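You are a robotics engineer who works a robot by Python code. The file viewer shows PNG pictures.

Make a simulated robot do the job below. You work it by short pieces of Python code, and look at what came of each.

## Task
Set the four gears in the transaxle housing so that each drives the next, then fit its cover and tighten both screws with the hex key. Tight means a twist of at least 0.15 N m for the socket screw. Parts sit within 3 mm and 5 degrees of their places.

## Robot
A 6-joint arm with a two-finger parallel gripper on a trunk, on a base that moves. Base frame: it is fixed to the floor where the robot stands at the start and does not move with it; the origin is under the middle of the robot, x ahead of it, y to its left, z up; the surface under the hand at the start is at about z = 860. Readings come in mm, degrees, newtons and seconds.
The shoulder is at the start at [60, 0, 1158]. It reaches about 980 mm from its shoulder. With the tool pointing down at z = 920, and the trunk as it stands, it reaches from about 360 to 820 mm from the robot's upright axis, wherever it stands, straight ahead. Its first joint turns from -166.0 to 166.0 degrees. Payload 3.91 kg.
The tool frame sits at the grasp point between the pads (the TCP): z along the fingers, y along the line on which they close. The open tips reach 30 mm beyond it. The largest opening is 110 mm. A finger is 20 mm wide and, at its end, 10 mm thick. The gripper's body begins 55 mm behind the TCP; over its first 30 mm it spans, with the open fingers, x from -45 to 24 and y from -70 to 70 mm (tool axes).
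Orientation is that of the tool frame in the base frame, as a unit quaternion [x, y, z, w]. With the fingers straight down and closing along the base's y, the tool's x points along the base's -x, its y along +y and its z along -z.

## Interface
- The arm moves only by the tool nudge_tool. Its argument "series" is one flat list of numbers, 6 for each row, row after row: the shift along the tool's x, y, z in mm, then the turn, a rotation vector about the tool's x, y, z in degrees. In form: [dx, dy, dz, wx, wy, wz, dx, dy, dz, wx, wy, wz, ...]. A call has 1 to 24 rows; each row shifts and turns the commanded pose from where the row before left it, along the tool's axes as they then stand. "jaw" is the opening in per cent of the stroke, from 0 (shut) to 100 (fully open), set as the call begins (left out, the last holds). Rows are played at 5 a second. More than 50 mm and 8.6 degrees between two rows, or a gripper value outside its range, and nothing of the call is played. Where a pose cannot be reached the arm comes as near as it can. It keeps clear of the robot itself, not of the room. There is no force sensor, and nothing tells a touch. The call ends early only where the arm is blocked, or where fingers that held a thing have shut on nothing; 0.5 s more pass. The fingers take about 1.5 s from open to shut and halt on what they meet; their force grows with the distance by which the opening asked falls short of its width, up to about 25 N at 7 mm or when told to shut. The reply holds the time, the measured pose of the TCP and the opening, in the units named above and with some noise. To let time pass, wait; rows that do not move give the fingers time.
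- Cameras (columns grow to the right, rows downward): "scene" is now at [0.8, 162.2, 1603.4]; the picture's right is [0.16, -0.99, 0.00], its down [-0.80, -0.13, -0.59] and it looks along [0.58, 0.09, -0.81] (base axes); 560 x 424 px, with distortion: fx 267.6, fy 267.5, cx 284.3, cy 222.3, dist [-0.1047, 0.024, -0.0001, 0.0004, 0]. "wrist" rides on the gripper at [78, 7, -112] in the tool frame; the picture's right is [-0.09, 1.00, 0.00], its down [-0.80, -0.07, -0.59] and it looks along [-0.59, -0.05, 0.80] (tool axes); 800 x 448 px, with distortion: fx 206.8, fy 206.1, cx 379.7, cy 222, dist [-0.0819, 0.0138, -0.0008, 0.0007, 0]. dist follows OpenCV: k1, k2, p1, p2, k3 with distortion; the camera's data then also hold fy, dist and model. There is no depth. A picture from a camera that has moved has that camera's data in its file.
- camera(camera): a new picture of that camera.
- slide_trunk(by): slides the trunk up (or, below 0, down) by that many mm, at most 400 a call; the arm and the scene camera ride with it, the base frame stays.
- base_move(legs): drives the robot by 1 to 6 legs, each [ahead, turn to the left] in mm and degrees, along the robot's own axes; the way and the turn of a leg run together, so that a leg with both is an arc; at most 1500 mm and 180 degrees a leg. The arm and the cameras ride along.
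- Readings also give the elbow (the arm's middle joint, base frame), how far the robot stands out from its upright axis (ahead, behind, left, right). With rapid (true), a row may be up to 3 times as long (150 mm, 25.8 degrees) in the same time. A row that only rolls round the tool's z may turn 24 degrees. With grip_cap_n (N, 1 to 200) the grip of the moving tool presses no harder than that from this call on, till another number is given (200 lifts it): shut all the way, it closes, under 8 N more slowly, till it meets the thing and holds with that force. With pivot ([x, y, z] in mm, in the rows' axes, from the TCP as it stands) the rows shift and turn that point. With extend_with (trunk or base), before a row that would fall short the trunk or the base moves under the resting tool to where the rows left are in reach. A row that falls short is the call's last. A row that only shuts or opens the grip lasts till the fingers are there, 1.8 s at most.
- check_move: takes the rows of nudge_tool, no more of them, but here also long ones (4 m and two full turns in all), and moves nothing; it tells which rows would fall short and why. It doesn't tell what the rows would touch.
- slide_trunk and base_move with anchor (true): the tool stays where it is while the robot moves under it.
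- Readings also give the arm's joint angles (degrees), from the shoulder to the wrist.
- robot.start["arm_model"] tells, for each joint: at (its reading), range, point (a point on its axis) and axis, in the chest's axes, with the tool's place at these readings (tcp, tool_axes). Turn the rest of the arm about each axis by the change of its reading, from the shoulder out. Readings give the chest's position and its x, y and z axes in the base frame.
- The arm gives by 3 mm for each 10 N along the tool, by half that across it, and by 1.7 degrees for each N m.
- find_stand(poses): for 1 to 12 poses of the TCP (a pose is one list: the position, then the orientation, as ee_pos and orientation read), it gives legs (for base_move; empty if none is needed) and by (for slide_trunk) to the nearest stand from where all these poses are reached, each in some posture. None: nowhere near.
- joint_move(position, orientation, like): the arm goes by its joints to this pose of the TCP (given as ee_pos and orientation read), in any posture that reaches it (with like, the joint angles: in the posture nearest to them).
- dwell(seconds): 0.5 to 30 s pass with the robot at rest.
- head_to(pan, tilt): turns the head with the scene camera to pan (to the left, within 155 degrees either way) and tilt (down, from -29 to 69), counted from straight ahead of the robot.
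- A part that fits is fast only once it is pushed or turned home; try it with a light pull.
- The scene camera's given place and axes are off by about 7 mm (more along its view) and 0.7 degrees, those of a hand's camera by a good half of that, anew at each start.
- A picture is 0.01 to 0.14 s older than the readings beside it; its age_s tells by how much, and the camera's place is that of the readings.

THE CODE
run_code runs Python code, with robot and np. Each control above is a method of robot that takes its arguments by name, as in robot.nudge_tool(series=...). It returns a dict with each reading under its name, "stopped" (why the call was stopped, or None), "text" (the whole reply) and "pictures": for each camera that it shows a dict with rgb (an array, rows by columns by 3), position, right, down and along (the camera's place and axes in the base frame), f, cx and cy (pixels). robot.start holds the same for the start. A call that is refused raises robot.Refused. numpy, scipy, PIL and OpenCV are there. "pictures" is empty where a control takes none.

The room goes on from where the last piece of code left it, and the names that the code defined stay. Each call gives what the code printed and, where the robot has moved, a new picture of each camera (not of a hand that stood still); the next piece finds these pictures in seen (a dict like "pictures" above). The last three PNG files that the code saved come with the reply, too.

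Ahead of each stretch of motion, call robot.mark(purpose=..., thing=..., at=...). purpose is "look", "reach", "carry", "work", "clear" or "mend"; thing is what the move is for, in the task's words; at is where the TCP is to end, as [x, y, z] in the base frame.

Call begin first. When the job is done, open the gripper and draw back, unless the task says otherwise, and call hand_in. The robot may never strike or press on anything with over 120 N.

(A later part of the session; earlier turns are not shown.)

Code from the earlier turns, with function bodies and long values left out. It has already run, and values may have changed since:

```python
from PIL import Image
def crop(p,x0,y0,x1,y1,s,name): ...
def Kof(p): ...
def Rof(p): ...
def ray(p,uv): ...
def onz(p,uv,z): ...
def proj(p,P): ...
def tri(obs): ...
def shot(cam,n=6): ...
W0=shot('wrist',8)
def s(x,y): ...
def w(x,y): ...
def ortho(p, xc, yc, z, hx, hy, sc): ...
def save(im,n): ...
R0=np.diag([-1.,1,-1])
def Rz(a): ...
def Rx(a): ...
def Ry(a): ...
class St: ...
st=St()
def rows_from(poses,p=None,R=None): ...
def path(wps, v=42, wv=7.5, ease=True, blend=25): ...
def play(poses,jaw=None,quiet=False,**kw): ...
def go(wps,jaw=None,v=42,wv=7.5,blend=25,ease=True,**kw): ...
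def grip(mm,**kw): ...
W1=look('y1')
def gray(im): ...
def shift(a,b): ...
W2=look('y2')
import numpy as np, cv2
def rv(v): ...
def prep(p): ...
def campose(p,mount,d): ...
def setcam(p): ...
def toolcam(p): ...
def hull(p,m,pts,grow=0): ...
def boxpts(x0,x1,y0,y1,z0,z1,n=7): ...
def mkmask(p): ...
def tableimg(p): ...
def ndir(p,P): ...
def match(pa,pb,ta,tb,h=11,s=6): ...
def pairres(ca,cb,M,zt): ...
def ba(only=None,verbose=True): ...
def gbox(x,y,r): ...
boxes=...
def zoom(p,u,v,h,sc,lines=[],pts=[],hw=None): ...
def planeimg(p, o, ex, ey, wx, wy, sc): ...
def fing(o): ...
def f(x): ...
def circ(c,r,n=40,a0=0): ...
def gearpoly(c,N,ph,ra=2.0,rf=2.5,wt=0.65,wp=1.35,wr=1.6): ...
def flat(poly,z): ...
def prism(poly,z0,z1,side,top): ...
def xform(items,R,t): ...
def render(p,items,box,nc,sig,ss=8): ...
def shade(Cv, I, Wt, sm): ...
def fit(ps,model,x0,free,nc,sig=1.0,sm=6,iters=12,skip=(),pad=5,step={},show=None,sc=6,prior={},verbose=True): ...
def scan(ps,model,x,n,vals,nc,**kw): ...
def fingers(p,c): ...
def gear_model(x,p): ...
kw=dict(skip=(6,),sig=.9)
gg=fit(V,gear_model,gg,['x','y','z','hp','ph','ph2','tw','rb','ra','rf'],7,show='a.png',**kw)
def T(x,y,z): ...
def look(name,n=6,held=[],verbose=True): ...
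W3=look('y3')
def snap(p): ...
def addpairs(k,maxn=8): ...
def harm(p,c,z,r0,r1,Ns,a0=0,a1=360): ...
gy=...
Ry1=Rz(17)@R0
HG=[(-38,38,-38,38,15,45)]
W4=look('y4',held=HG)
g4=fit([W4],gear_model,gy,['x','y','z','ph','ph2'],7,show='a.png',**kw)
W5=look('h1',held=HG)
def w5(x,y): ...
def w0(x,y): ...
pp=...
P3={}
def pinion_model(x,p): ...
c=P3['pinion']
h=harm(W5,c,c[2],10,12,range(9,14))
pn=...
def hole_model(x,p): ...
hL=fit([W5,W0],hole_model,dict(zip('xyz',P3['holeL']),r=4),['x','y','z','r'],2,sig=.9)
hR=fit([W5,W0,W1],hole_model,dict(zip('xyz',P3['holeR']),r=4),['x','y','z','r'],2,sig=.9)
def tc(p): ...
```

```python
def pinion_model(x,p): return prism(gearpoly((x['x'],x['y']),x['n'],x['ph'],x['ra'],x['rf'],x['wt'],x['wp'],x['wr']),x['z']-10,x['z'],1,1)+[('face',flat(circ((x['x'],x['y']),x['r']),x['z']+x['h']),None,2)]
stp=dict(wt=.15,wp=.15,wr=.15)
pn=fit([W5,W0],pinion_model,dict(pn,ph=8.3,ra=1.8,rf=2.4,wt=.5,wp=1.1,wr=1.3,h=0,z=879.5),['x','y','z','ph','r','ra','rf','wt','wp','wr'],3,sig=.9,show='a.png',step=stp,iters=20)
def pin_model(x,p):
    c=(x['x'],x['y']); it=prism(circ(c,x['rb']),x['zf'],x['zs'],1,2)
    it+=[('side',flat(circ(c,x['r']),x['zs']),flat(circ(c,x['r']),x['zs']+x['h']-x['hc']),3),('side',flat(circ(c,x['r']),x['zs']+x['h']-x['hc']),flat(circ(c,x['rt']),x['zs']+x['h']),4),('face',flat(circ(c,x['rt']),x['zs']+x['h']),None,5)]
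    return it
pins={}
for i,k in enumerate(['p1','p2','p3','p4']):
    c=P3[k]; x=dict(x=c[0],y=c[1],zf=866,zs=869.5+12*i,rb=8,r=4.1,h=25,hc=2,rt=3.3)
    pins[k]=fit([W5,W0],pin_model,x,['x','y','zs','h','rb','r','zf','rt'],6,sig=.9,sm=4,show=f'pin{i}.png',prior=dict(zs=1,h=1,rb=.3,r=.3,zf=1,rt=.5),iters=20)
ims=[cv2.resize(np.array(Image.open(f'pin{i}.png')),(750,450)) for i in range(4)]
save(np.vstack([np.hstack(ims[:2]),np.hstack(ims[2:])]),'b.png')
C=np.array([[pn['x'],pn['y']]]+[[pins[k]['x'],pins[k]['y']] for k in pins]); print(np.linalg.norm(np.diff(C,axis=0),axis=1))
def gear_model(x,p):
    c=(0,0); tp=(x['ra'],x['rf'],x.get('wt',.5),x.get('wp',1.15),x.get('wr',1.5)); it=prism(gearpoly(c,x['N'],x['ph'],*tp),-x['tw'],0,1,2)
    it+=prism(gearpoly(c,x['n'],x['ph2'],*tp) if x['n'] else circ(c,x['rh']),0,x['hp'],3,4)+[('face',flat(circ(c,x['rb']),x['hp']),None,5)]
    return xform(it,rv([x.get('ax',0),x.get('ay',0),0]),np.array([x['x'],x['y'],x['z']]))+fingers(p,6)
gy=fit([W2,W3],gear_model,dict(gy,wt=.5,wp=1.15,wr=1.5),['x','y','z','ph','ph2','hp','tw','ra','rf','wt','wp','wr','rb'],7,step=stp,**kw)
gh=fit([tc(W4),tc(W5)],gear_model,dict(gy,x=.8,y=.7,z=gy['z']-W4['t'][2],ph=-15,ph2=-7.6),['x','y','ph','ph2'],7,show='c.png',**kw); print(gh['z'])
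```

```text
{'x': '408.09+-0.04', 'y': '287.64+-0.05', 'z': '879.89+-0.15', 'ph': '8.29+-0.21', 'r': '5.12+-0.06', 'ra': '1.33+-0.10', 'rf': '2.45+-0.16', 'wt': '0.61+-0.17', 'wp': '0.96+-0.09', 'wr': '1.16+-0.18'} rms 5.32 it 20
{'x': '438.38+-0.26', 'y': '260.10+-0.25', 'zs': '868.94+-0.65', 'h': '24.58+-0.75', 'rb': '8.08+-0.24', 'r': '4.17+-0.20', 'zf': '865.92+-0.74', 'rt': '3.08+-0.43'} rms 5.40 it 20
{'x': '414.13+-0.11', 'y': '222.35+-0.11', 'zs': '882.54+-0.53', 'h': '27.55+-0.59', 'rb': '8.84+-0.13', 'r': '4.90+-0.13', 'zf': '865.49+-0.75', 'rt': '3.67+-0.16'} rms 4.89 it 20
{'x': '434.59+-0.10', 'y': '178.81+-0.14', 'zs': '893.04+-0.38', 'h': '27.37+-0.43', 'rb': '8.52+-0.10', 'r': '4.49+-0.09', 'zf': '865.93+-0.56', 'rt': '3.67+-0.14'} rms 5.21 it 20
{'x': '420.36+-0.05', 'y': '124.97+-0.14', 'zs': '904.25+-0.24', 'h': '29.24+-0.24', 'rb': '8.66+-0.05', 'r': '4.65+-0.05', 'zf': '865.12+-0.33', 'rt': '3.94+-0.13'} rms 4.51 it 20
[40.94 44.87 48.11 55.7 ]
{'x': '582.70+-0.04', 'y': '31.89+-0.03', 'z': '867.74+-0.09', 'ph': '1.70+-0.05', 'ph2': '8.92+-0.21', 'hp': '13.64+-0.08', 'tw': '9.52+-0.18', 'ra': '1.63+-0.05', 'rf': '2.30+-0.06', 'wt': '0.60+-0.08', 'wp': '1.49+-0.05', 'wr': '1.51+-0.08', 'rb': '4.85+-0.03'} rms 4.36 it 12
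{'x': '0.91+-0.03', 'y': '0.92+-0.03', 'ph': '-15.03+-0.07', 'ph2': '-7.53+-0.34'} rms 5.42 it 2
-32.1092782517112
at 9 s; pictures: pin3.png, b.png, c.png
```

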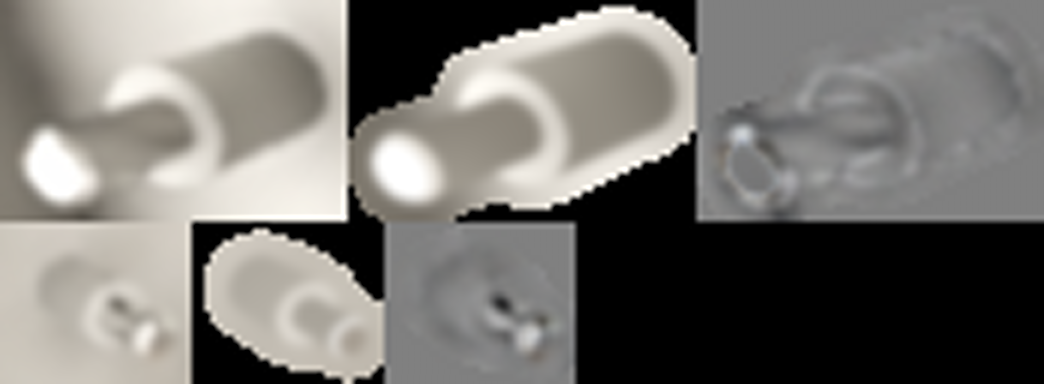

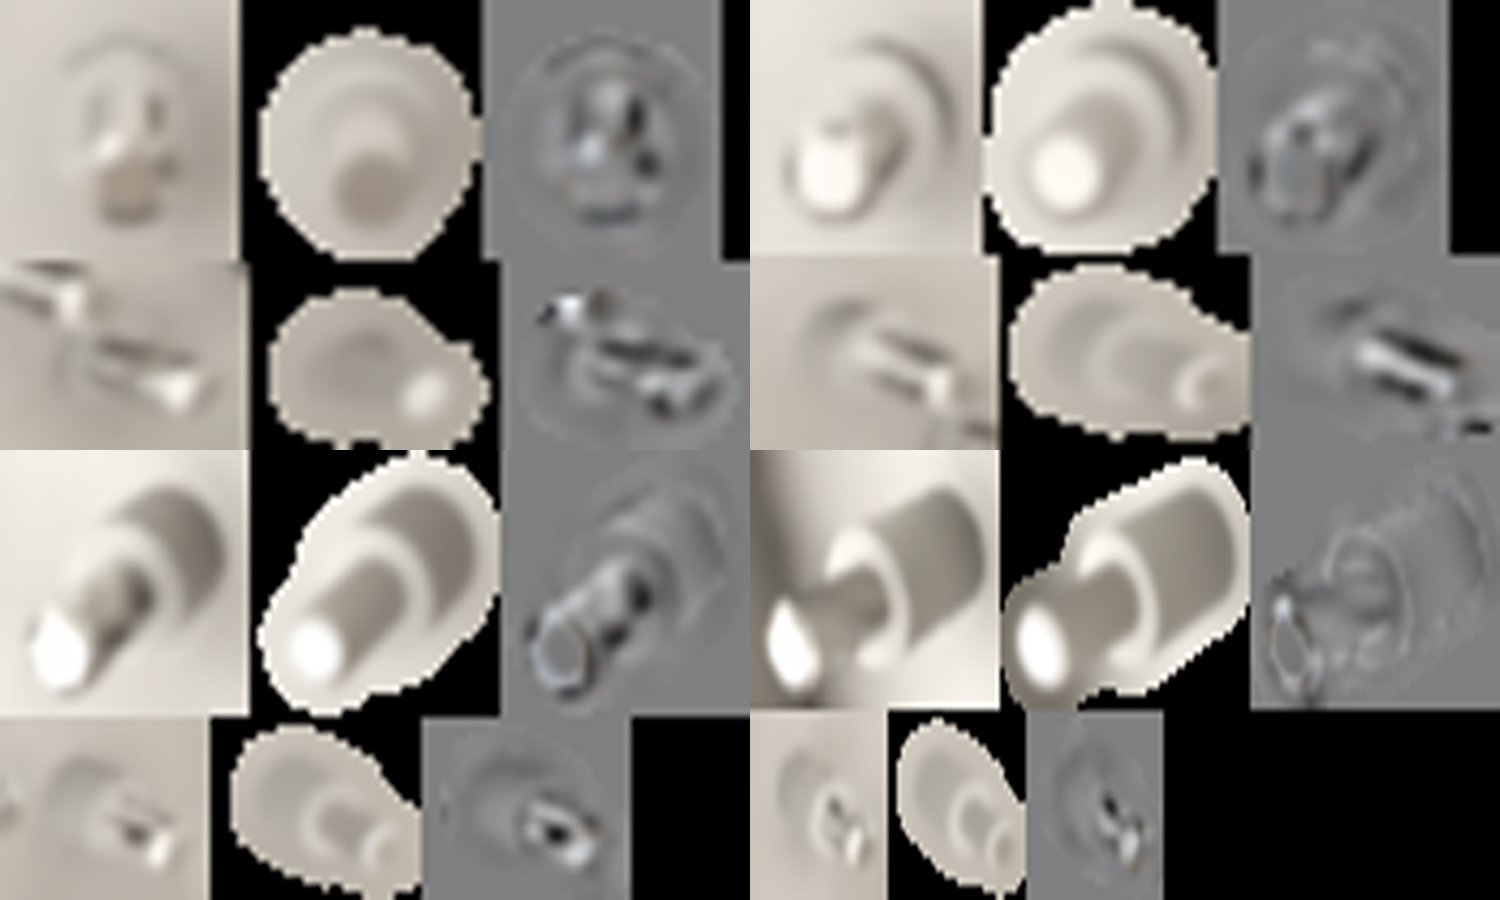

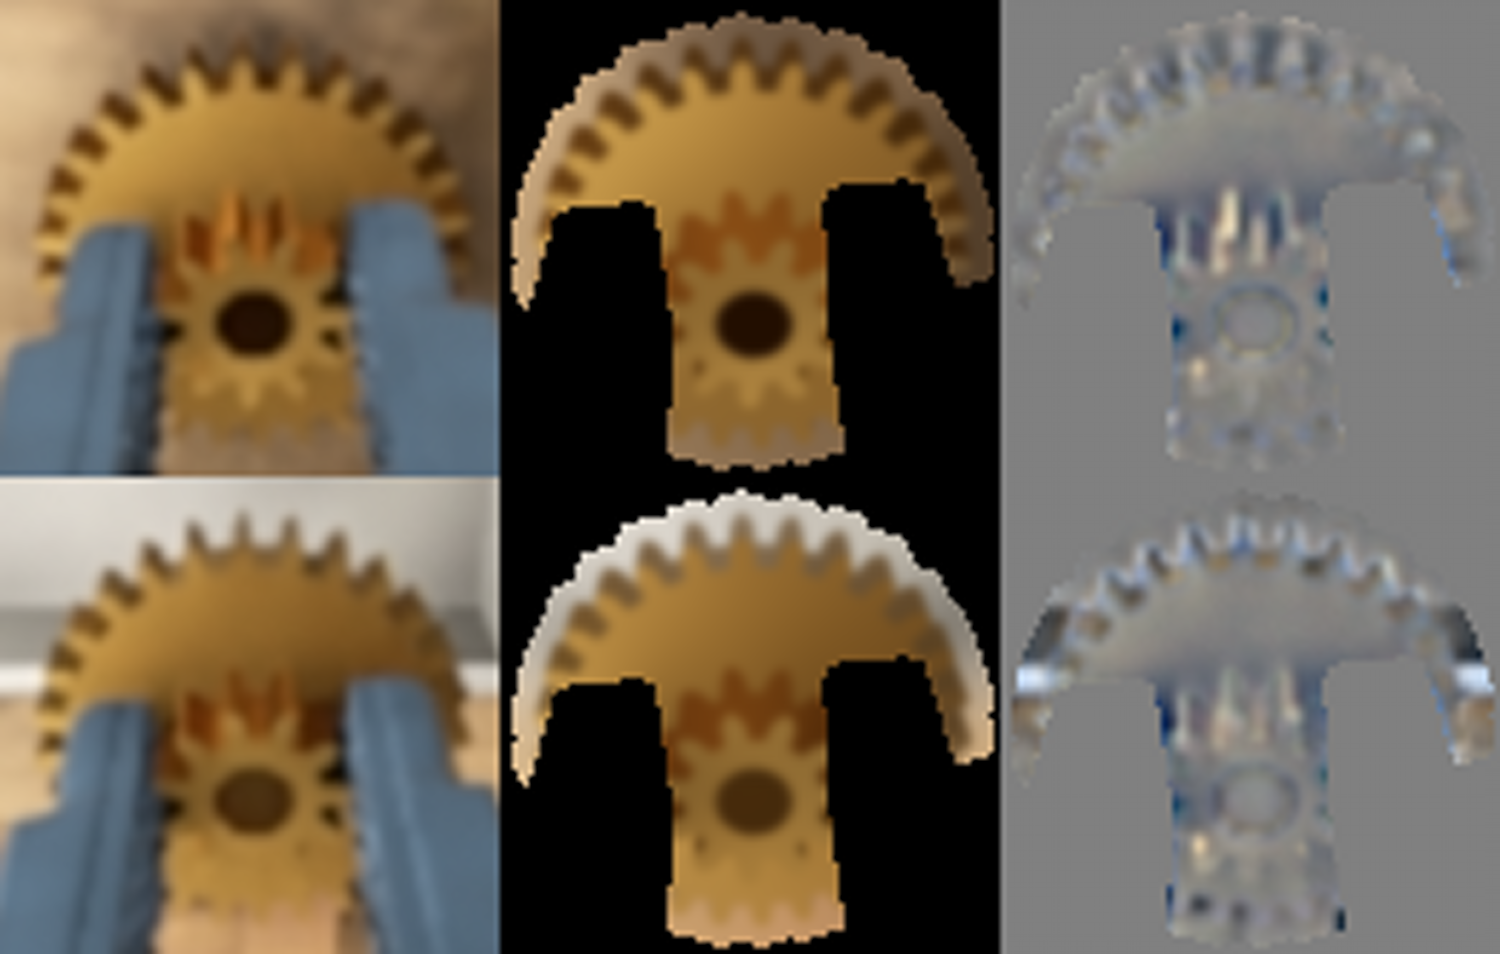

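```python
for i,k in enumerate(['p1','p2','p3','p4']):
    x=dict(pins['p4'],x=pins[k]['x'] if i else 436,y=pins[k]['y'],zf=865.5,zs=868.6+12*i,h=28.5)
    pins[k]=fit([W5],pin_model,x,['x','y'],6,sig=.9,sm=4,show=f'pin{i}.png',iters=20)
ims=[cv2.resize(np.array(Image.open(f'pin{i}.png')),(750,280)) for i in range(4)]
save(np.vstack([np.hstack(ims[:2]),np.hstack(ims[2:])]),'b.png')
C=np.array([[pn['x'],pn['y']]]+[[pins[k]['x'],pins[k]['y']] for k in pins]); print(np.linalg.norm(np.diff(C,axis=0),axis=1))
def ring(c,r,z): a=flat(circ(c,r),z); return np.vstack([a,a[:1]])
x=pins['p1'];c=C[1]
L=[ring(c,8.6,865.5),ring(c,8.6,868.6),ring(c,4.5,868.6),ring(c,3.7,897)]
save(np.hstack([zoom(p,*proj(p,[*c,880])[0],20,16,L) for p in (W5,W0)]),'a.png')
```

```text
{'x': '437.52+-0.24', 'y': '259.99+-0.25'} rms 5.04 it 19
{'x': '414.19+-0.09', 'y': '222.43+-0.10'} rms 4.79 it 2
{'x': '434.71+-0.08', 'y': '178.57+-0.08'} rms 5.35 it 2
{'x': '420.36+-0.04', 'y': '124.92+-0.06'} rms 4.81 it 1
[40.38 44.22 48.42 55.53]
at 9 s; pictures: pin3.png, b.png, a.png
```

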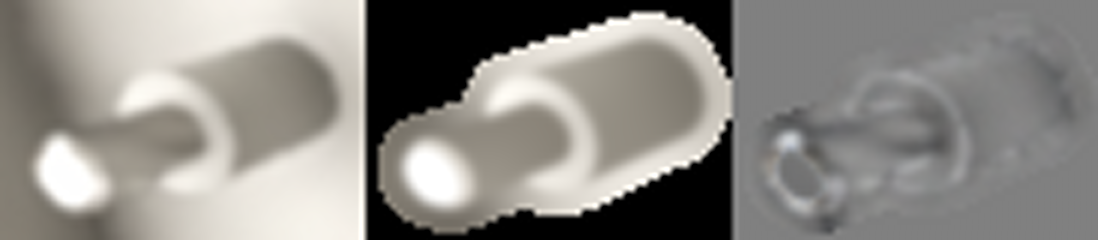

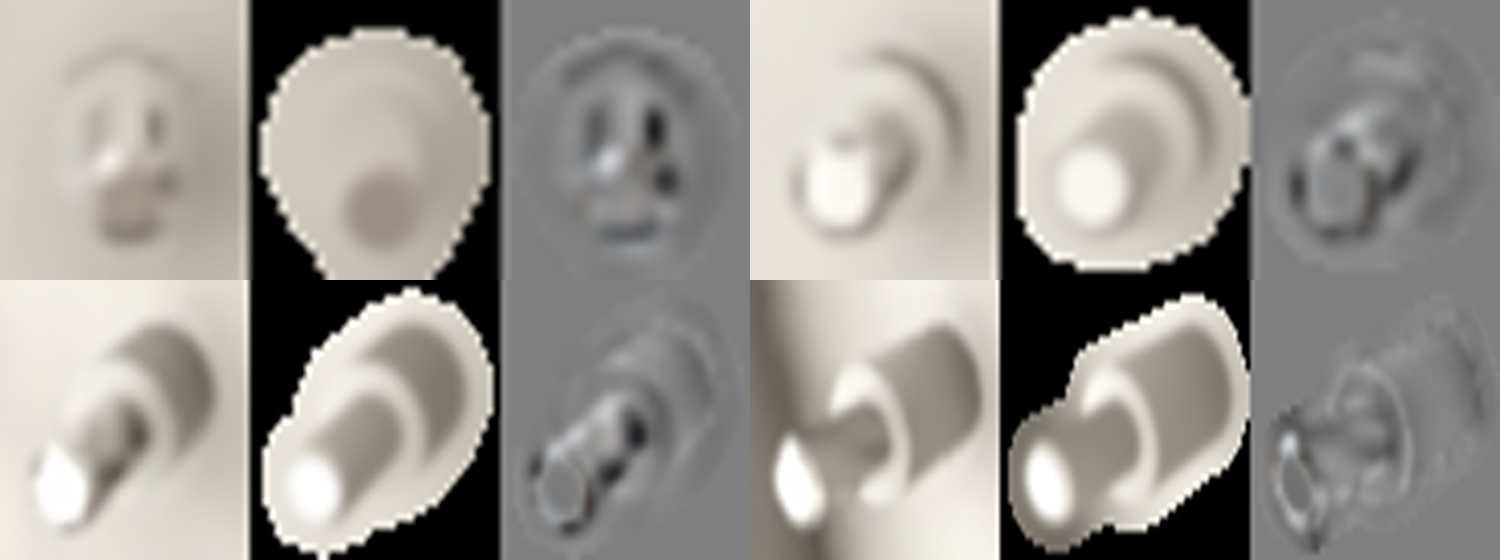

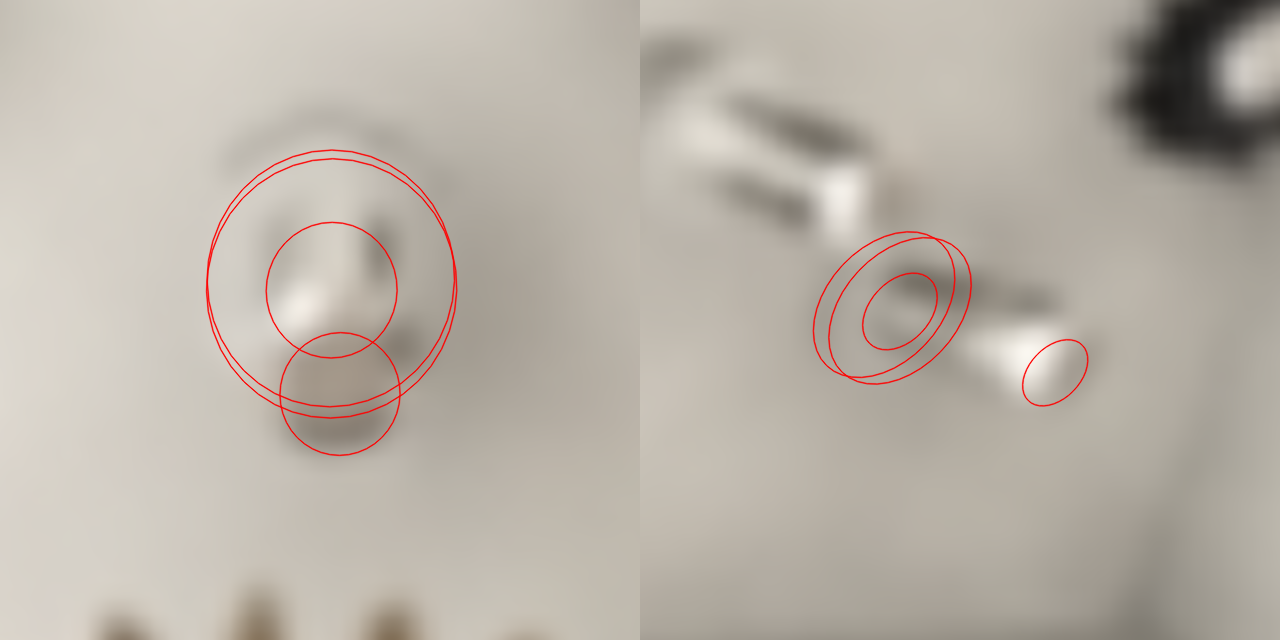

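```python
PIN=np.array([[408.09,287.64],[436.05,259.9],[414.19,222.43],[434.7,178.6],[420.36,124.95]]); ZS=[None,868.6,880.6,892.6,904.6]
def mesh_yaw(i,n,ph_prev,N,ph_held,near):
    d=PIN[i]-PIN[i-1]; th=np.degrees(np.arctan2(d[1],d[0])); a=(ph_prev-th)*n/360; ph=th+180-(a+.5)*360/N; y=ph-ph_held; P=360/N
    return y+P*round((near-y)/P)
def tcp_for(gh,yaw,xy,ztop): return np.array([xy[0],xy[1],ztop])-Rz(yaw)@np.array([gh['x'],gh['y'],gh['z']])
yaw=mesh_yaw(1,11,8.3,28,gh['ph'],5); print(yaw)
st.off=np.array([-1.2,1.6,0.])
tg=tcp_for(gh,yaw,PIN[1],ZS[1]+10); print(tg)
robot.mark(purpose='carry',thing='yellow gear',at=tg.tolist())
r=go([(T(*(tg+[0,0,55])),Rz(yaw)@R0),(T(*(tg+[0,0,35])),Rz(yaw)@R0)],v=25,blend=10)
W6=look('h2',held=HG); ba()
def chk(p):
    for nm,m,x,nc,fr in (('pinion',pinion_model,pn,3,['x','y','ph']),('hL',hole_model,hL,2,['x','y']),('hR',hole_model,hR,2,['x','y'])):
        try:
            y=fit([p],m,x,fr,nc,sig=.9,verbose=False); print(nm,[round(y[k]-x[k],2) for k in fr],round(y['rms'],1))
        except Exception as e: print(nm,e)
chk(W6); print('tcp-target',W6['t']-tg)
save(zoom(W6,380,150,90,6,hw=120),'a.png')
```

```text
7.263850096979553
[435.26 258.87 910.71]
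t 10.1 cmd [436.46 257.27 945.71] err [-1.16  1.73  0.79] rot err [-0.11 -0.01 -0.27] open 24.6 j [-34.7, 34.5, 0.0, 119.1, -0.2, 26.4, 27.9] stopped None
6 h2 n 76 d [ 0.63  0.01  0.24  0.05  0.07 -0.09] true-cmd [-0.73  2.12  0.7 ] [-0.08 -0.05 -0.22] [0.13 0.27 0.09]
mount [-2.29 -0.83 -0.32 -0.34 -0.04 -0.13] zt 857.63 sd [0.94 0.94 1.2  0.07 0.07 0.11 1.31] rms 0.3
0 start n 89 d [ 0.08  0.3  -0.3  -0.06 -0.01  0.09] true-cmd [ 0.43  1.76 -0.07] [0.04 0.08 0.08] 
1 y1 n 94 d [ 0.34  0.18 -0.22 -0.02 -0.01  0.03] true-cmd [ 0.45  1.77 -0.12] [-0.07 -0.    0.09] 
2 y2 n 108 d [ 0.67 -0.59  0.29 -0.09 -0.    0.01] true-cmd [ 0.46  2.1  -0.93] [-0.07  0.01  0.12] 
3 y3 n 134 d [-0.59 -0.23 -0.18  0.08 -0.01 -0.01] true-cmd [-0.98  0.87 -0.3 ] [ 0.17  0.09 -0.05] 
4 y4 n 115 d [-0.55  0.04  0.02  0.01  0.01 -0.01] true-cmd [-1.26  0.75 -0.81] [ 0.17  0.15 -0.03] 
5 h1 n 108 d [-0.31  0.3   0.19  0.04 -0.   -0.03] true-cmd [-1.6   1.6   0.89] [-0.09 -0.   -0.01] 
6 h2 n 76 d [ 0.36  0.01  0.2   0.04  0.05 -0.07] true-cmd [-1.    2.12  0.65] [-0.1  -0.07 -0.2 ] 
pinion [np.float64(-0.39), np.float64(-0.1), np.float64(0.08)] 5.4
hL [np.float64(-0.44), np.float64(0.01)] 3.3
hR [np.float64(-0.3), np.float64(0.3)] 4.2
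tcp-target [ 0.2   0.52 35.65]
at 10 s; pictures: scene, wrist, a.png
```

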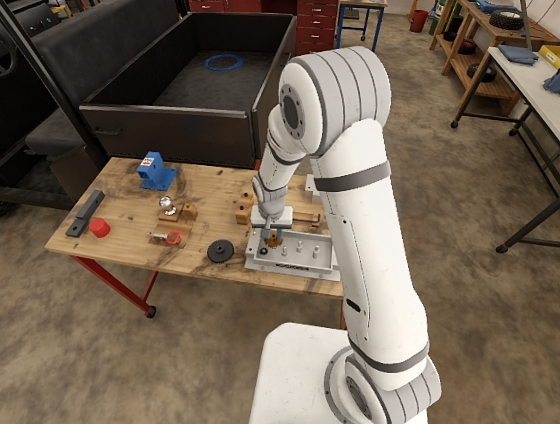

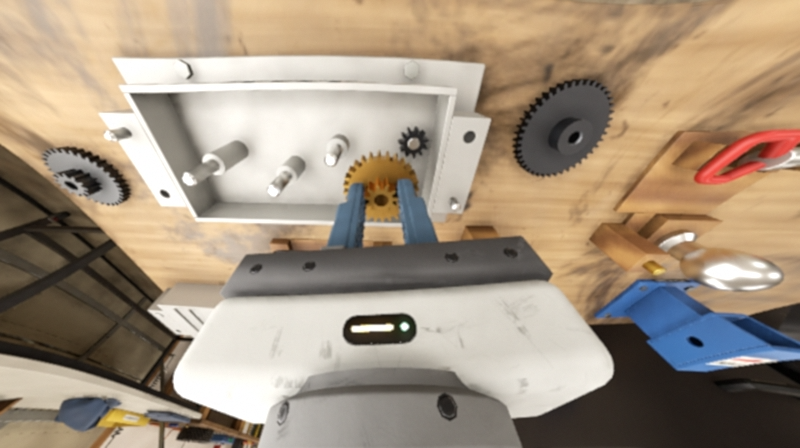

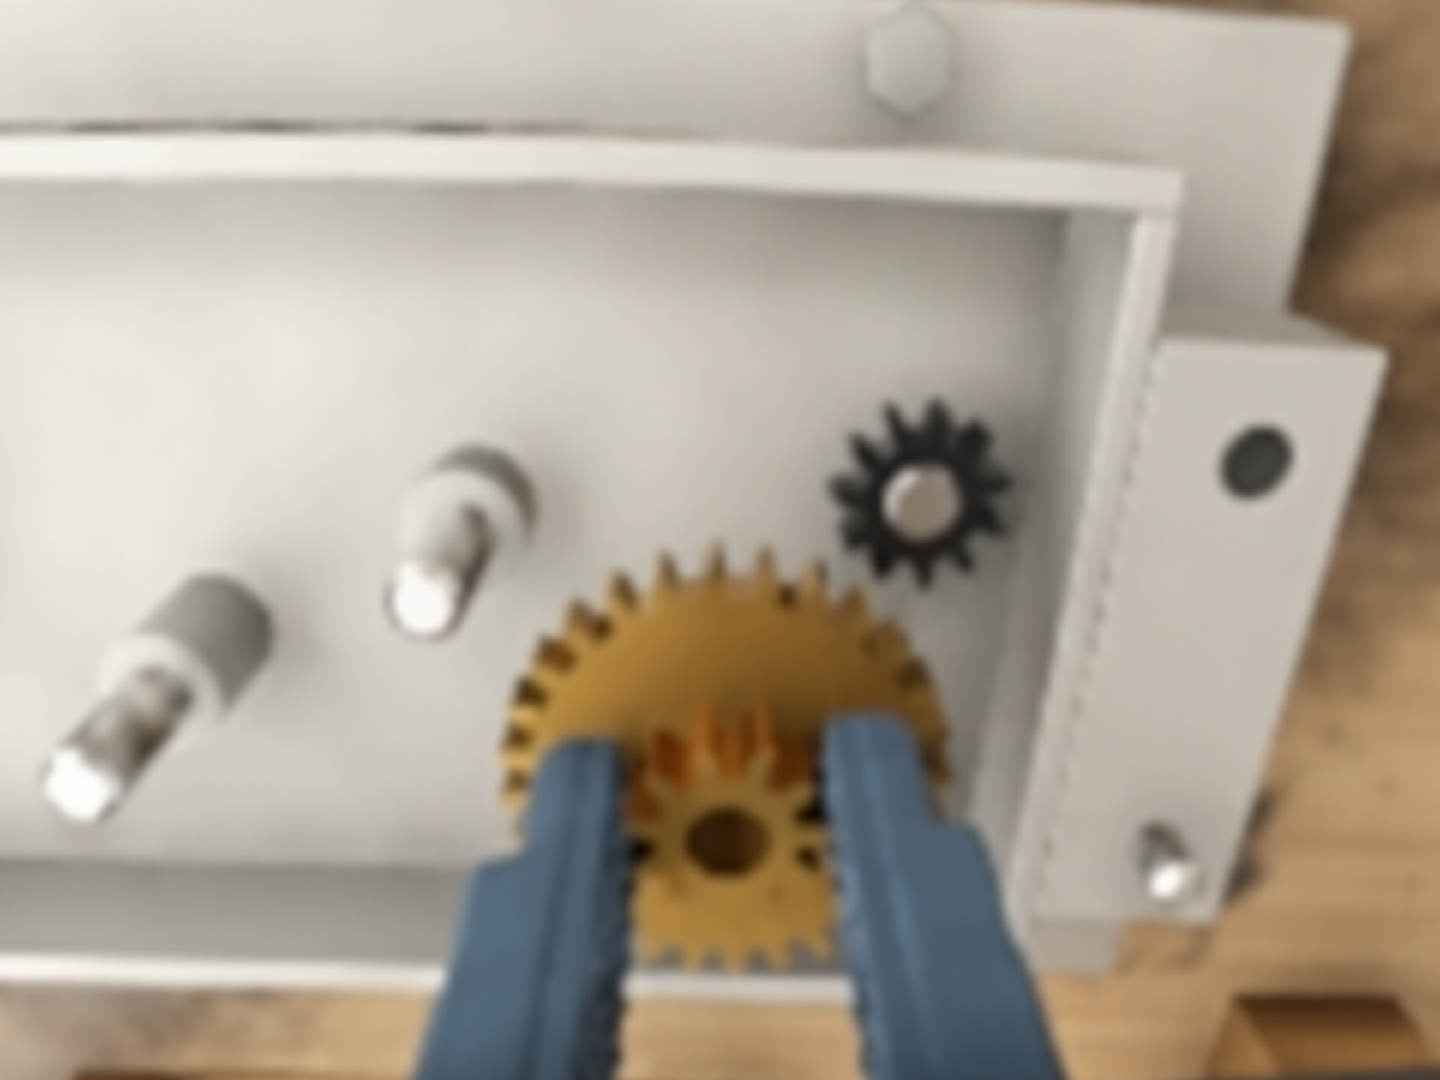

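```python
p0=st.p+[-.6,-.5,0]; R=st.R
r=play([(p0+[0,0,-d],R) for d in (3,6,9,12,16)])
if st.m[2]-st.p[2]<2.0:
    r=play([(p0+[0,0,-d],R) for d in (20,24,27,30,33,35.5)])
W7=look('h3',held=HG); chk(W7); print('tcp-target',W7['t']-tg)
g7=fit([tc(W7)],gear_model,gh,['x','y','ph','ph2'],7,**kw)
save(zoom(W7,385,170,60,9),'a.png')
```

```text
t 11.3 cmd [435.86 256.77 929.71] err [-1.66  2.33 -0.41] rot err [-0.12  0.11 -0.27] open 24.6 j [-34.7, 36.6, 0.0, 119.2, -0.2, 24.4, 27.9] stopped None
t 12.8 cmd [435.86 256.77 910.21] err [-1.86  0.03  1.79] rot err [0.1  0.24 0.07] open 24.6 j [-34.5, 38.9, 0.0, 119.0, 0.4, 22.1, 26.7] stopped None
7 h3 n 52 d [ 0.56  0.49  0.34  0.   -0.04  0.08] true-cmd [-0.93  1.8   1.71] [0.09 0.05 0.15] [0.17 0.43 0.2 ]
pinion [np.float64(-0.41), np.float64(0.16), np.float64(0.05)] 6.2
hL [np.float64(-0.43), np.float64(0.28)] 4.6
hR [np.float64(-0.15), np.float64(0.34)] 4.5
tcp-target [-0.33 -0.3   1.21]
{'x': '0.94+-0.05', 'y': '1.11+-0.05', 'ph': '-14.97+-0.13', 'ph2': '-7.47+-0.63'} rms 6.02 it 2
at 13 s; pictures: scene, wrist, a.png
```

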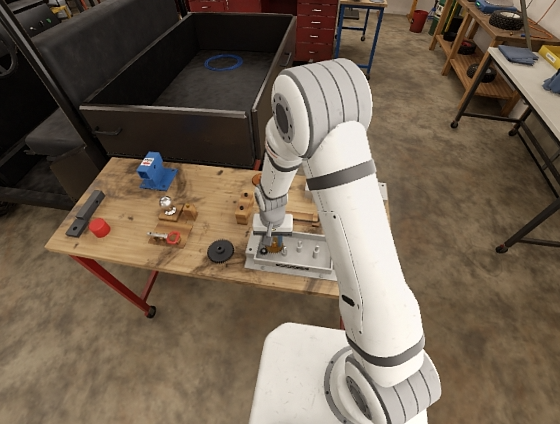

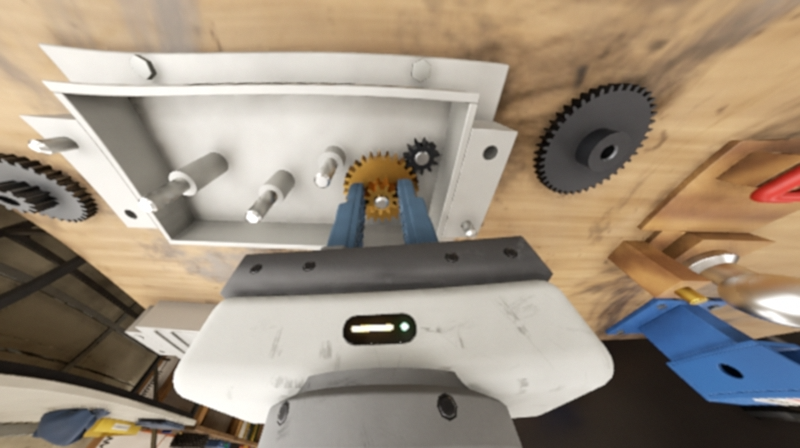

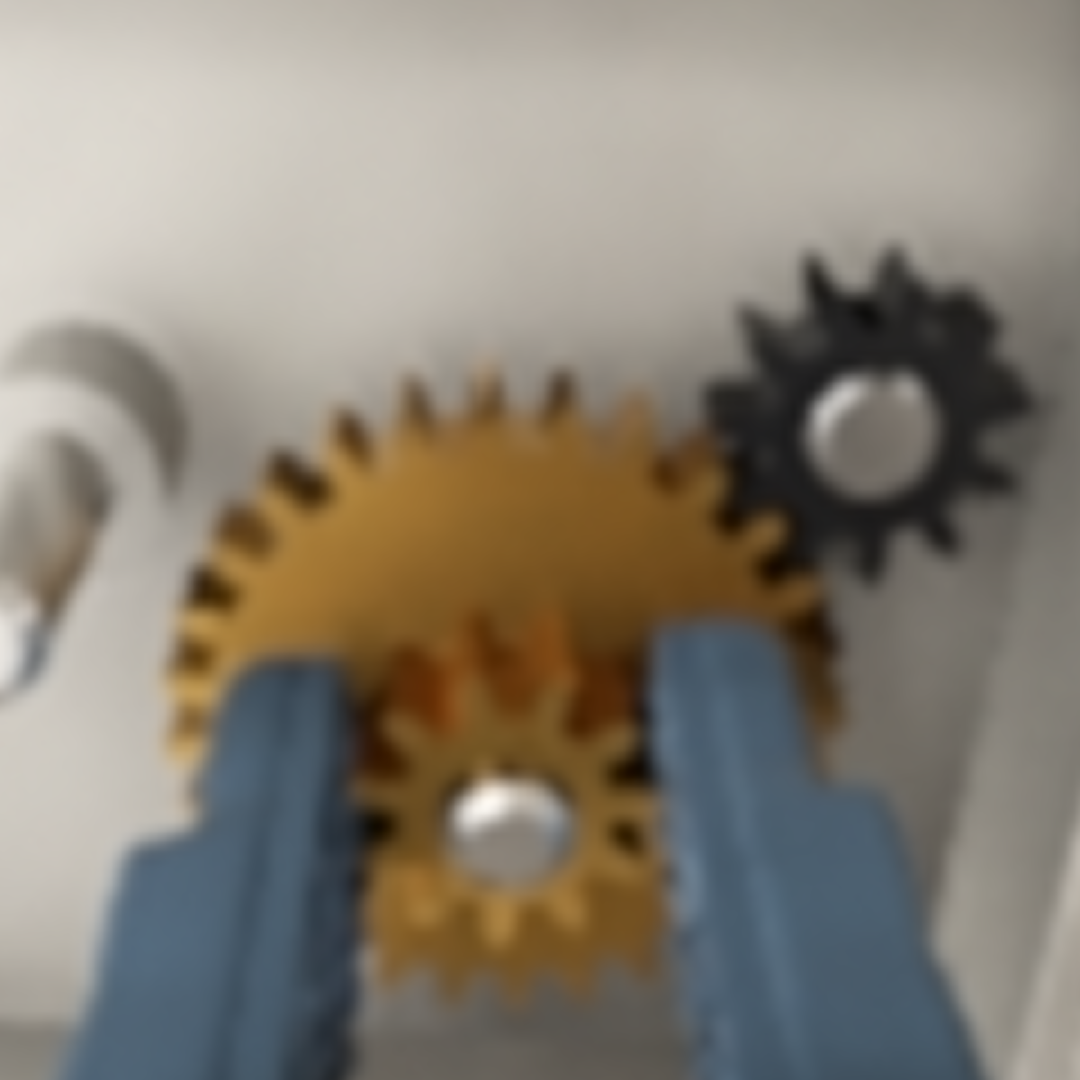

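```python
ZS=[None,869.8,881.8,893.8,905.8]
gg=fit([W0,W1,W2,W5],gear_model,dict(gy,x=gg['x'],y=gg['y'],N=32,n=12,ph=gg['ph'],ph2=gg['ph2']),['x','y','z','ph','ph2','hp'],7,**kw)
robot.mark(purpose='clear',thing='yellow gear',at=(st.p+[0,0,70]).tolist())
grip(44)
robot.mark(purpose='reach',thing='grey gear',at=[gg['x'],gg['y'],900])
st.off=np.array([0.2,1.8,0.]); Rg=Rz(gg['ph2']-15)@R0
r=go([(st.p+[0,0,85],st.R),(T(gg['x'],gg['y'],990),Rg),(T(gg['x'],gg['y'],928),Rg)],blend=35)
W8=look('g1'); 
g8=fit([W8],gear_model,gg,['x','y','ph','ph2'],7,show='a.png',**kw); print(W8['t'])
print(harm(W8,(g8['x'],g8['y']),g8['z']+g8['hp'],10.5,12.5,range(9,15)),harm(W8,(g8['x'],g8['y']),g8['z'],30.5,32.5,range(30,35)))
```

```text
{'x': '453.72+-0.01', 'y': '-64.87+-0.01', 'z': '867.38+-0.04', 'ph': '4.11+-0.03', 'ph2': '11.52+-0.08', 'hp': '13.70+-0.05'} rms 5.19 it 4
t 13.6 cmd [435.86 256.77 910.21] err [-1.66 -0.47  1.69] rot err [0.   0.   0.19] open 43.8 j [-34.4, 38.9, 0.0, 119.0, 0.3, 22.1, 26.8] stopped None
t 16.5 cmd [453.52 -66.67 928.  ] err [-2.52 -0.03  1.2 ] rot err [-0.11  0.23  0.16] open 43.8 j [9.5, 32.7, 0.0, 129.4, -0.5, 18.0, -5.6] stopped None
8 g1 n 64 d [-0.16 -0.14 -0.02 -0.    0.01 -0.01] true-cmd [-1.12  0.96  0.03] [-0.14  0.21  0.16] [0.12 0.14 0.27]
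{'x': '453.63+-0.02', 'y': '-64.91+-0.02', 'ph': '4.19+-0.05', 'ph2': '11.71+-0.13'} rms 4.33 it 1
[452.4  -65.71 928.03]
{9: (1.31, 12.09), 10: (3.12, -1.7), 11: (9.32, -2.72), 12: (14.92, 11.87), 13: (4.66, -3.54), 14: (0.53, -2.58)} {30: (0.56, -2.97), 31: (6.76, -1.65), 32: (11.84, 4.2), 33: (3.91, -0.85), 34: (1.42, -1.03)}
at 16 s; pictures: scene, wrist, a.png
```

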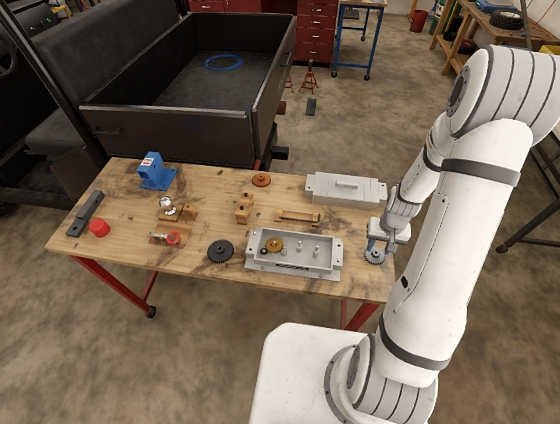

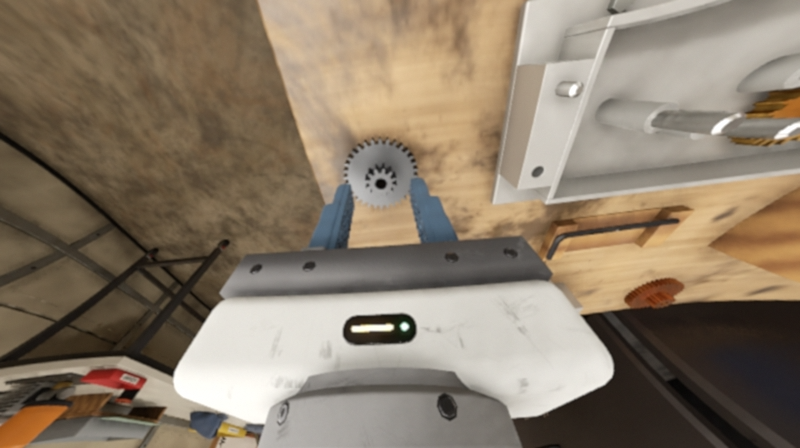

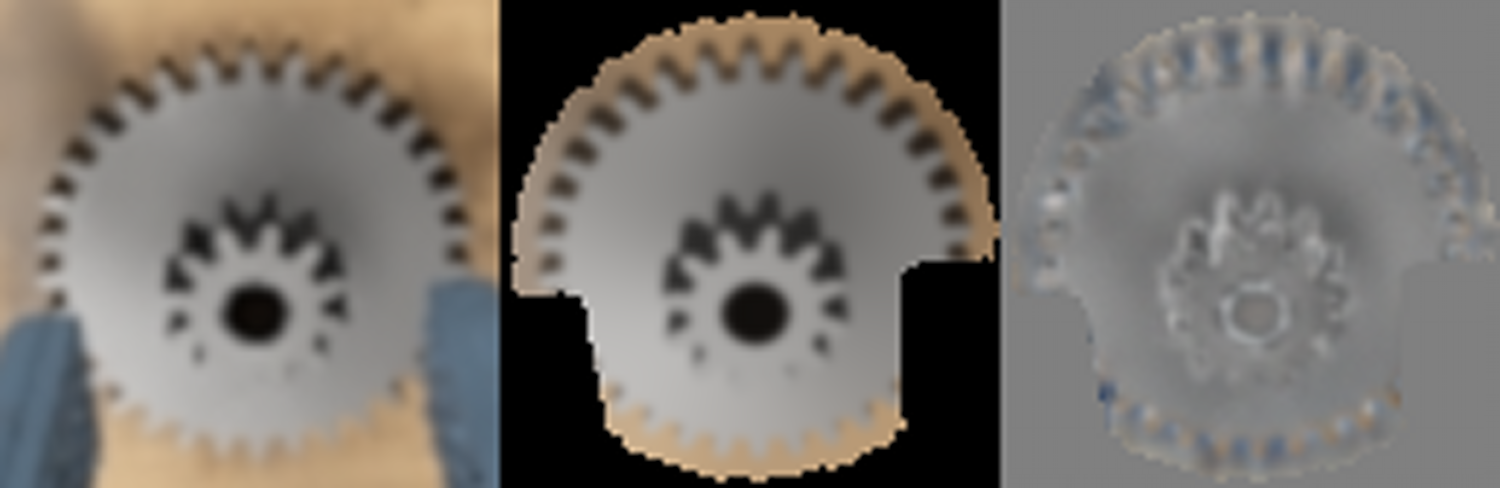

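```python
st.off=W8['t']-st.p; gg=g8
robot.mark(purpose='reach',thing='grey gear',at=[gg['x'],gg['y'],900])
r=go([(T(gg['x'],gg['y']-.6,899.7),Rg)],v=16); r=grip(0)
HG=[(-42,42,-42,42,15,45)]
W9=look('g2',held=HG); yg=gg['ph2']-15
gh=fit([tc(W9)],gear_model,dict(gg,x=0,y=.6,z=gg['z']-W9['t'][2],ph=gg['ph']-yg,ph2=gg['ph2']-yg),['x','y','ph','ph2'],7,**kw); print(gh['z'])
assert 23<r['opening']<29 and gh['rms']<8
boxes.pop('grey')
G1=dict(gy,x=PIN[1][0],y=PIN[1][1],z=879.8,ph=7.4-15,ph2=7.4-7.5)
yaw=mesh_yaw(2,11,G1['ph2'],32,gh['ph'],3); print(yaw)
st.off=np.array([-.7,2,0.6]); tg=tcp_for(gh,yaw,PIN[2],ZS[2]+10); print(tg)
robot.mark(purpose='carry',thing='grey gear',at=tg.tolist())
r=go([(st.p+[0,0,105],st.R),(T(tg[0],tg[1],1005),Rz(yaw)@R0),(T(*(tg+[0,0,35])),Rz(yaw)@R0)],blend=30)
W10=look('g3',held=HG); chk(W10); print('tcp-target',W10['t']-tg)
gh=fit([tc(W10)],gear_model,gh,['x','y','ph','ph2'],7,**kw)
def held_occ(p,gh): return [('hull',np.vstack([flat(circ((-gh['x'],gh['y']),gh['N']+2.5),z) for z in (-gh['z'],10-gh['z'])])@p['R'].T+p['t'],None,6)]
G1b=fit([W10],lambda x,p:gear_model(x,p)+held_occ(p,gh),G1,['x','y','ph','ph2'],7,show='b.png',**kw)
print(G1['ph'],G1['ph2'])
for k in ('p2','p3','p4'): pins[k]=fit([W5,W6,W7],pin_model,pins[k],['x','y','zs','h'],6,sig=.9,sm=4)
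save(zoom(W10,385,165,70,8),'a.png')
```

```text
t 17.3 cmd [454.75 -66.47 899.67] err [-1.05  1.57 -0.17] rot err [-0.11  0.12  0.16] open 43.7 j [9.3, 37.1, 0.0, 128.5, -0.6, 14.4, -5.4] stopped None
t 18.1 cmd [454.75 -66.47 899.67] err [-0.85  1.47 -0.07] rot err [0.   0.11 0.28] open 26.7 j [9.4, 37.1, 0.0, 128.5, -0.2, 14.4, -5.9] stopped None
9 g2 n 105 d [ 0.73 -0.44  0.77 -0.   -0.02  0.  ] true-cmd [-0.07  1.2   0.03] [-0.03  0.04  0.2 ] [0.08 0.09 0.16]
{'x': '-1.00+-0.02', 'y': '1.18+-0.02', 'ph': '7.48+-0.05', 'ph2': '14.95+-0.15'} rms 4.75 it 2
-32.31254410787517
5.326209911708179
[415.29 221.35 924.11]
t 21.0 cmd [415.99 219.35 958.51] err [-0.59  1.65 -0.11] rot err [-0.01  0.11 -0.28] open 26.7 j [-31.8, 30.0, 0.0, 125.8, 0.1, 24.2, 26.7] stopped None
10 g3 n 186 d [-0.24 -0.41  1.22 -0.01 -0.03  0.01] true-cmd [ 0.12  1.76 -0.5 ] [ 0.    0.05 -0.26] [0.09 0.17 0.05]
pinion [np.float64(-0.44), np.float64(-0.14), np.float64(0.09)] 5.9
hL [np.float64(-0.4), np.float64(-0.08)] 3.5
hR [np.float64(-0.21), np.float64(0.16)] 3.8
tcp-target [ 0.82 -0.24 33.9 ]
{'x': '-0.80+-0.03', 'y': '1.20+-0.03', 'ph': '7.47+-0.07', 'ph2': '15.11+-0.23'} rms 4.52 it 1
{'x': '435.78+-0.19', 'y': '259.52+-0.14', 'ph': '-6.94+-0.39', 'ph2': '-2.06+-1.99'} rms 5.23 it 9
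-7.6 -0.09999999999999964
{'x': '414.02+-0.06', 'y': '222.60+-0.05', 'zs': '879.94+-0.28', 'h': '29.24+-0.33'} rms 5.44 it 3
{'x': '434.41+-0.05', 'y': '178.72+-0.06', 'zs': '892.45+-0.14', 'h': '29.24+-0.13'} rms 5.25 it 6
{'x': '420.06+-0.03', 'y': '125.34+-0.05', 'zs': '904.55+-0.07', 'h': '29.07+-0.06'} rms 4.74 it 4
at 21 s; pictures: scene, wrist, b.png, a.png
```

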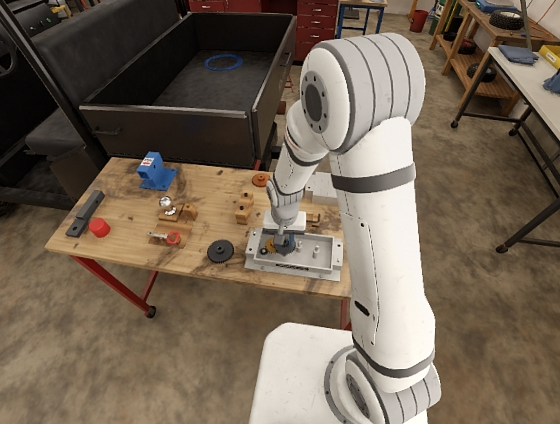

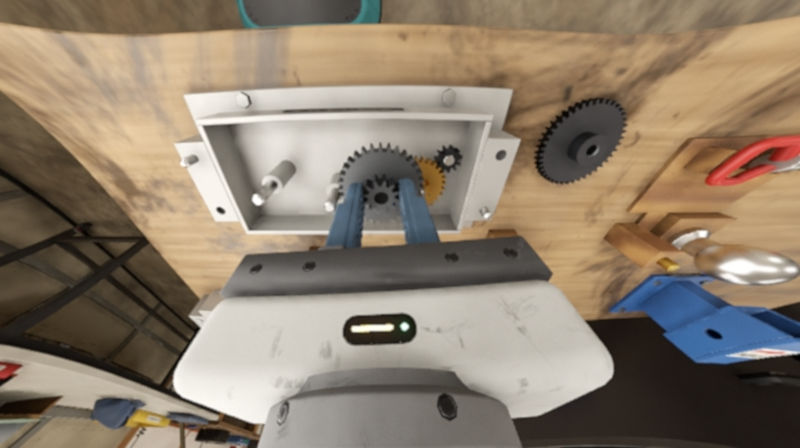

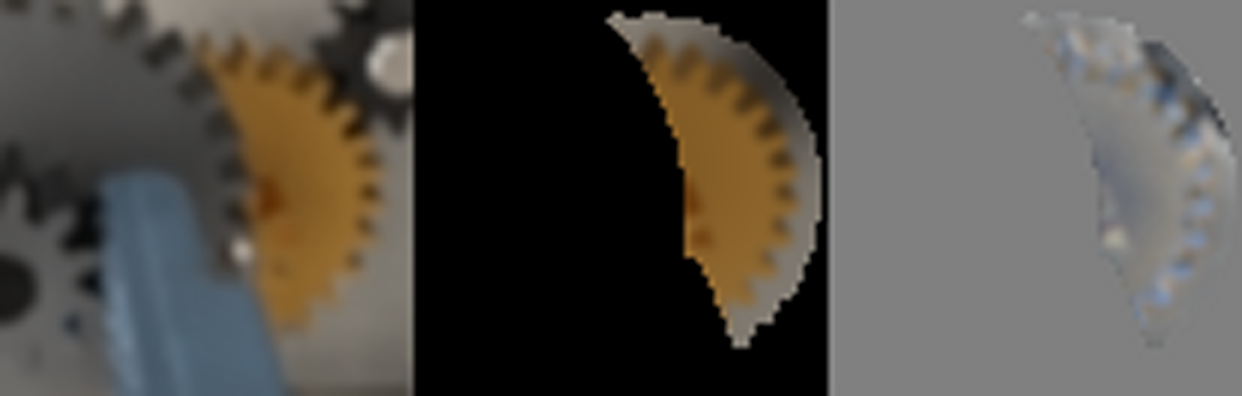

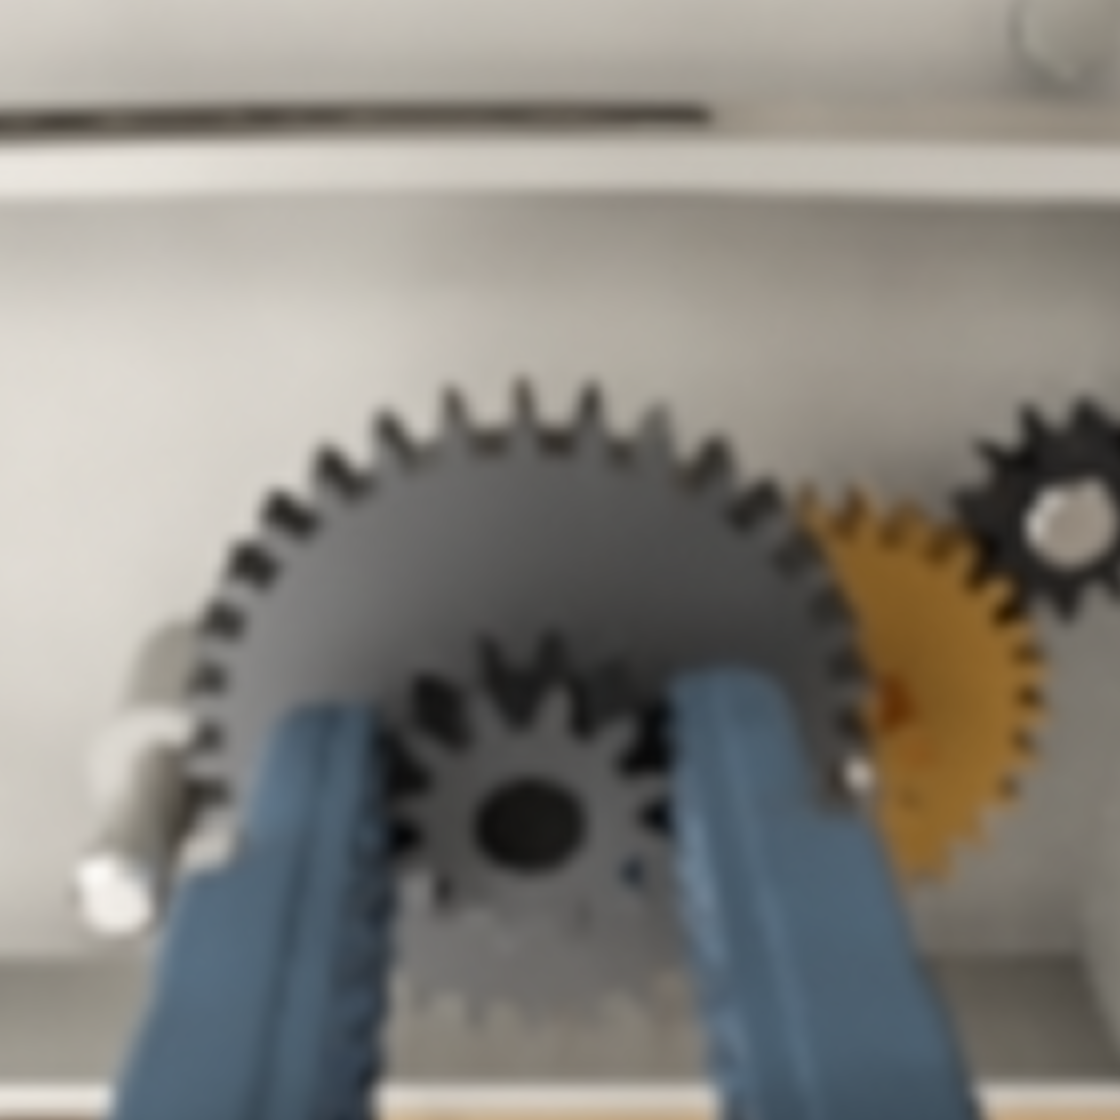

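```python
PIN=np.array([[407.7,287.6],[435.75,259.7],[413.95,222.5],[434.4,178.7],[420.06,125.3]])
pn['x']-=.4; hL['x']-=.42; hR['x']-=.22; hR['y']+=.25
def seat(p,gh,i,dyaw=0):
    c=p['t']+p['R']@R0@np.array([gh['x'],gh['y'],gh['z']-10]); e=np.r_[PIN[i],ZS[i]]-c; print('to go',e)
    p0=st.p+[e[0],e[1],0]; R=Rz(dyaw)@st.R; D=-e[2]+.8
    play([(p0+[0,0,-d],R) for d in (2,5,8,12,16)])
    if st.m[2]-st.p[2]<2.5: play([(p0+[0,0,-d],R) for d in np.linspace(20,D,5)])
seat(W10,gh,2)
W11=look('g4',held=HG); chk(W11); print('tcp-target',W11['t']-tg)
g7=fit([tc(W11)],gear_model,gh,['x','y','ph','ph2'],7,**kw)
save(zoom(W11,385,170,60,9),'a.png')
```

```text
to go [ -1.23   0.27 -33.9 ]
t 22.2 cmd [414.77 219.62 942.51] err [0.43 1.38 0.29] rot err [0.   0.   0.06] open 26.7 j [-31.9, 32.1, 0.0, 126.0, 0.1, 22.1, 26.3] stopped None
t 23.5 cmd [414.77 219.62 923.81] err [-1.07  2.08  0.59] rot err [ 0.01 -0.11  0.06] open 26.7 j [-32.0, 34.7, 0.0, 126.0, 0.0, 19.3, 26.5] stopped None
11 g4 n 211 d [ 0.55 -0.18  1.11 -0.01  0.04  0.04] true-cmd [-0.18  1.52 -0.24] [ 0.02 -0.07  0.25] [0.09 0.2  0.07]
pinion [np.float64(-0.17), np.float64(-0.31), np.float64(0.33)] 6.2
hL [np.float64(-0.06), np.float64(-0.17)] 3.6
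hR [np.float64(0.07), np.float64(-0.17)] 4.6
tcp-target [-0.71 -0.21 -0.55]
{'x': '-0.77+-0.03', 'y': '1.25+-0.03', 'ph': '7.48+-0.08', 'ph2': '15.22+-0.27'} rms 5.01 it 2
at 24 s; pictures: scene, wrist, a.png
```

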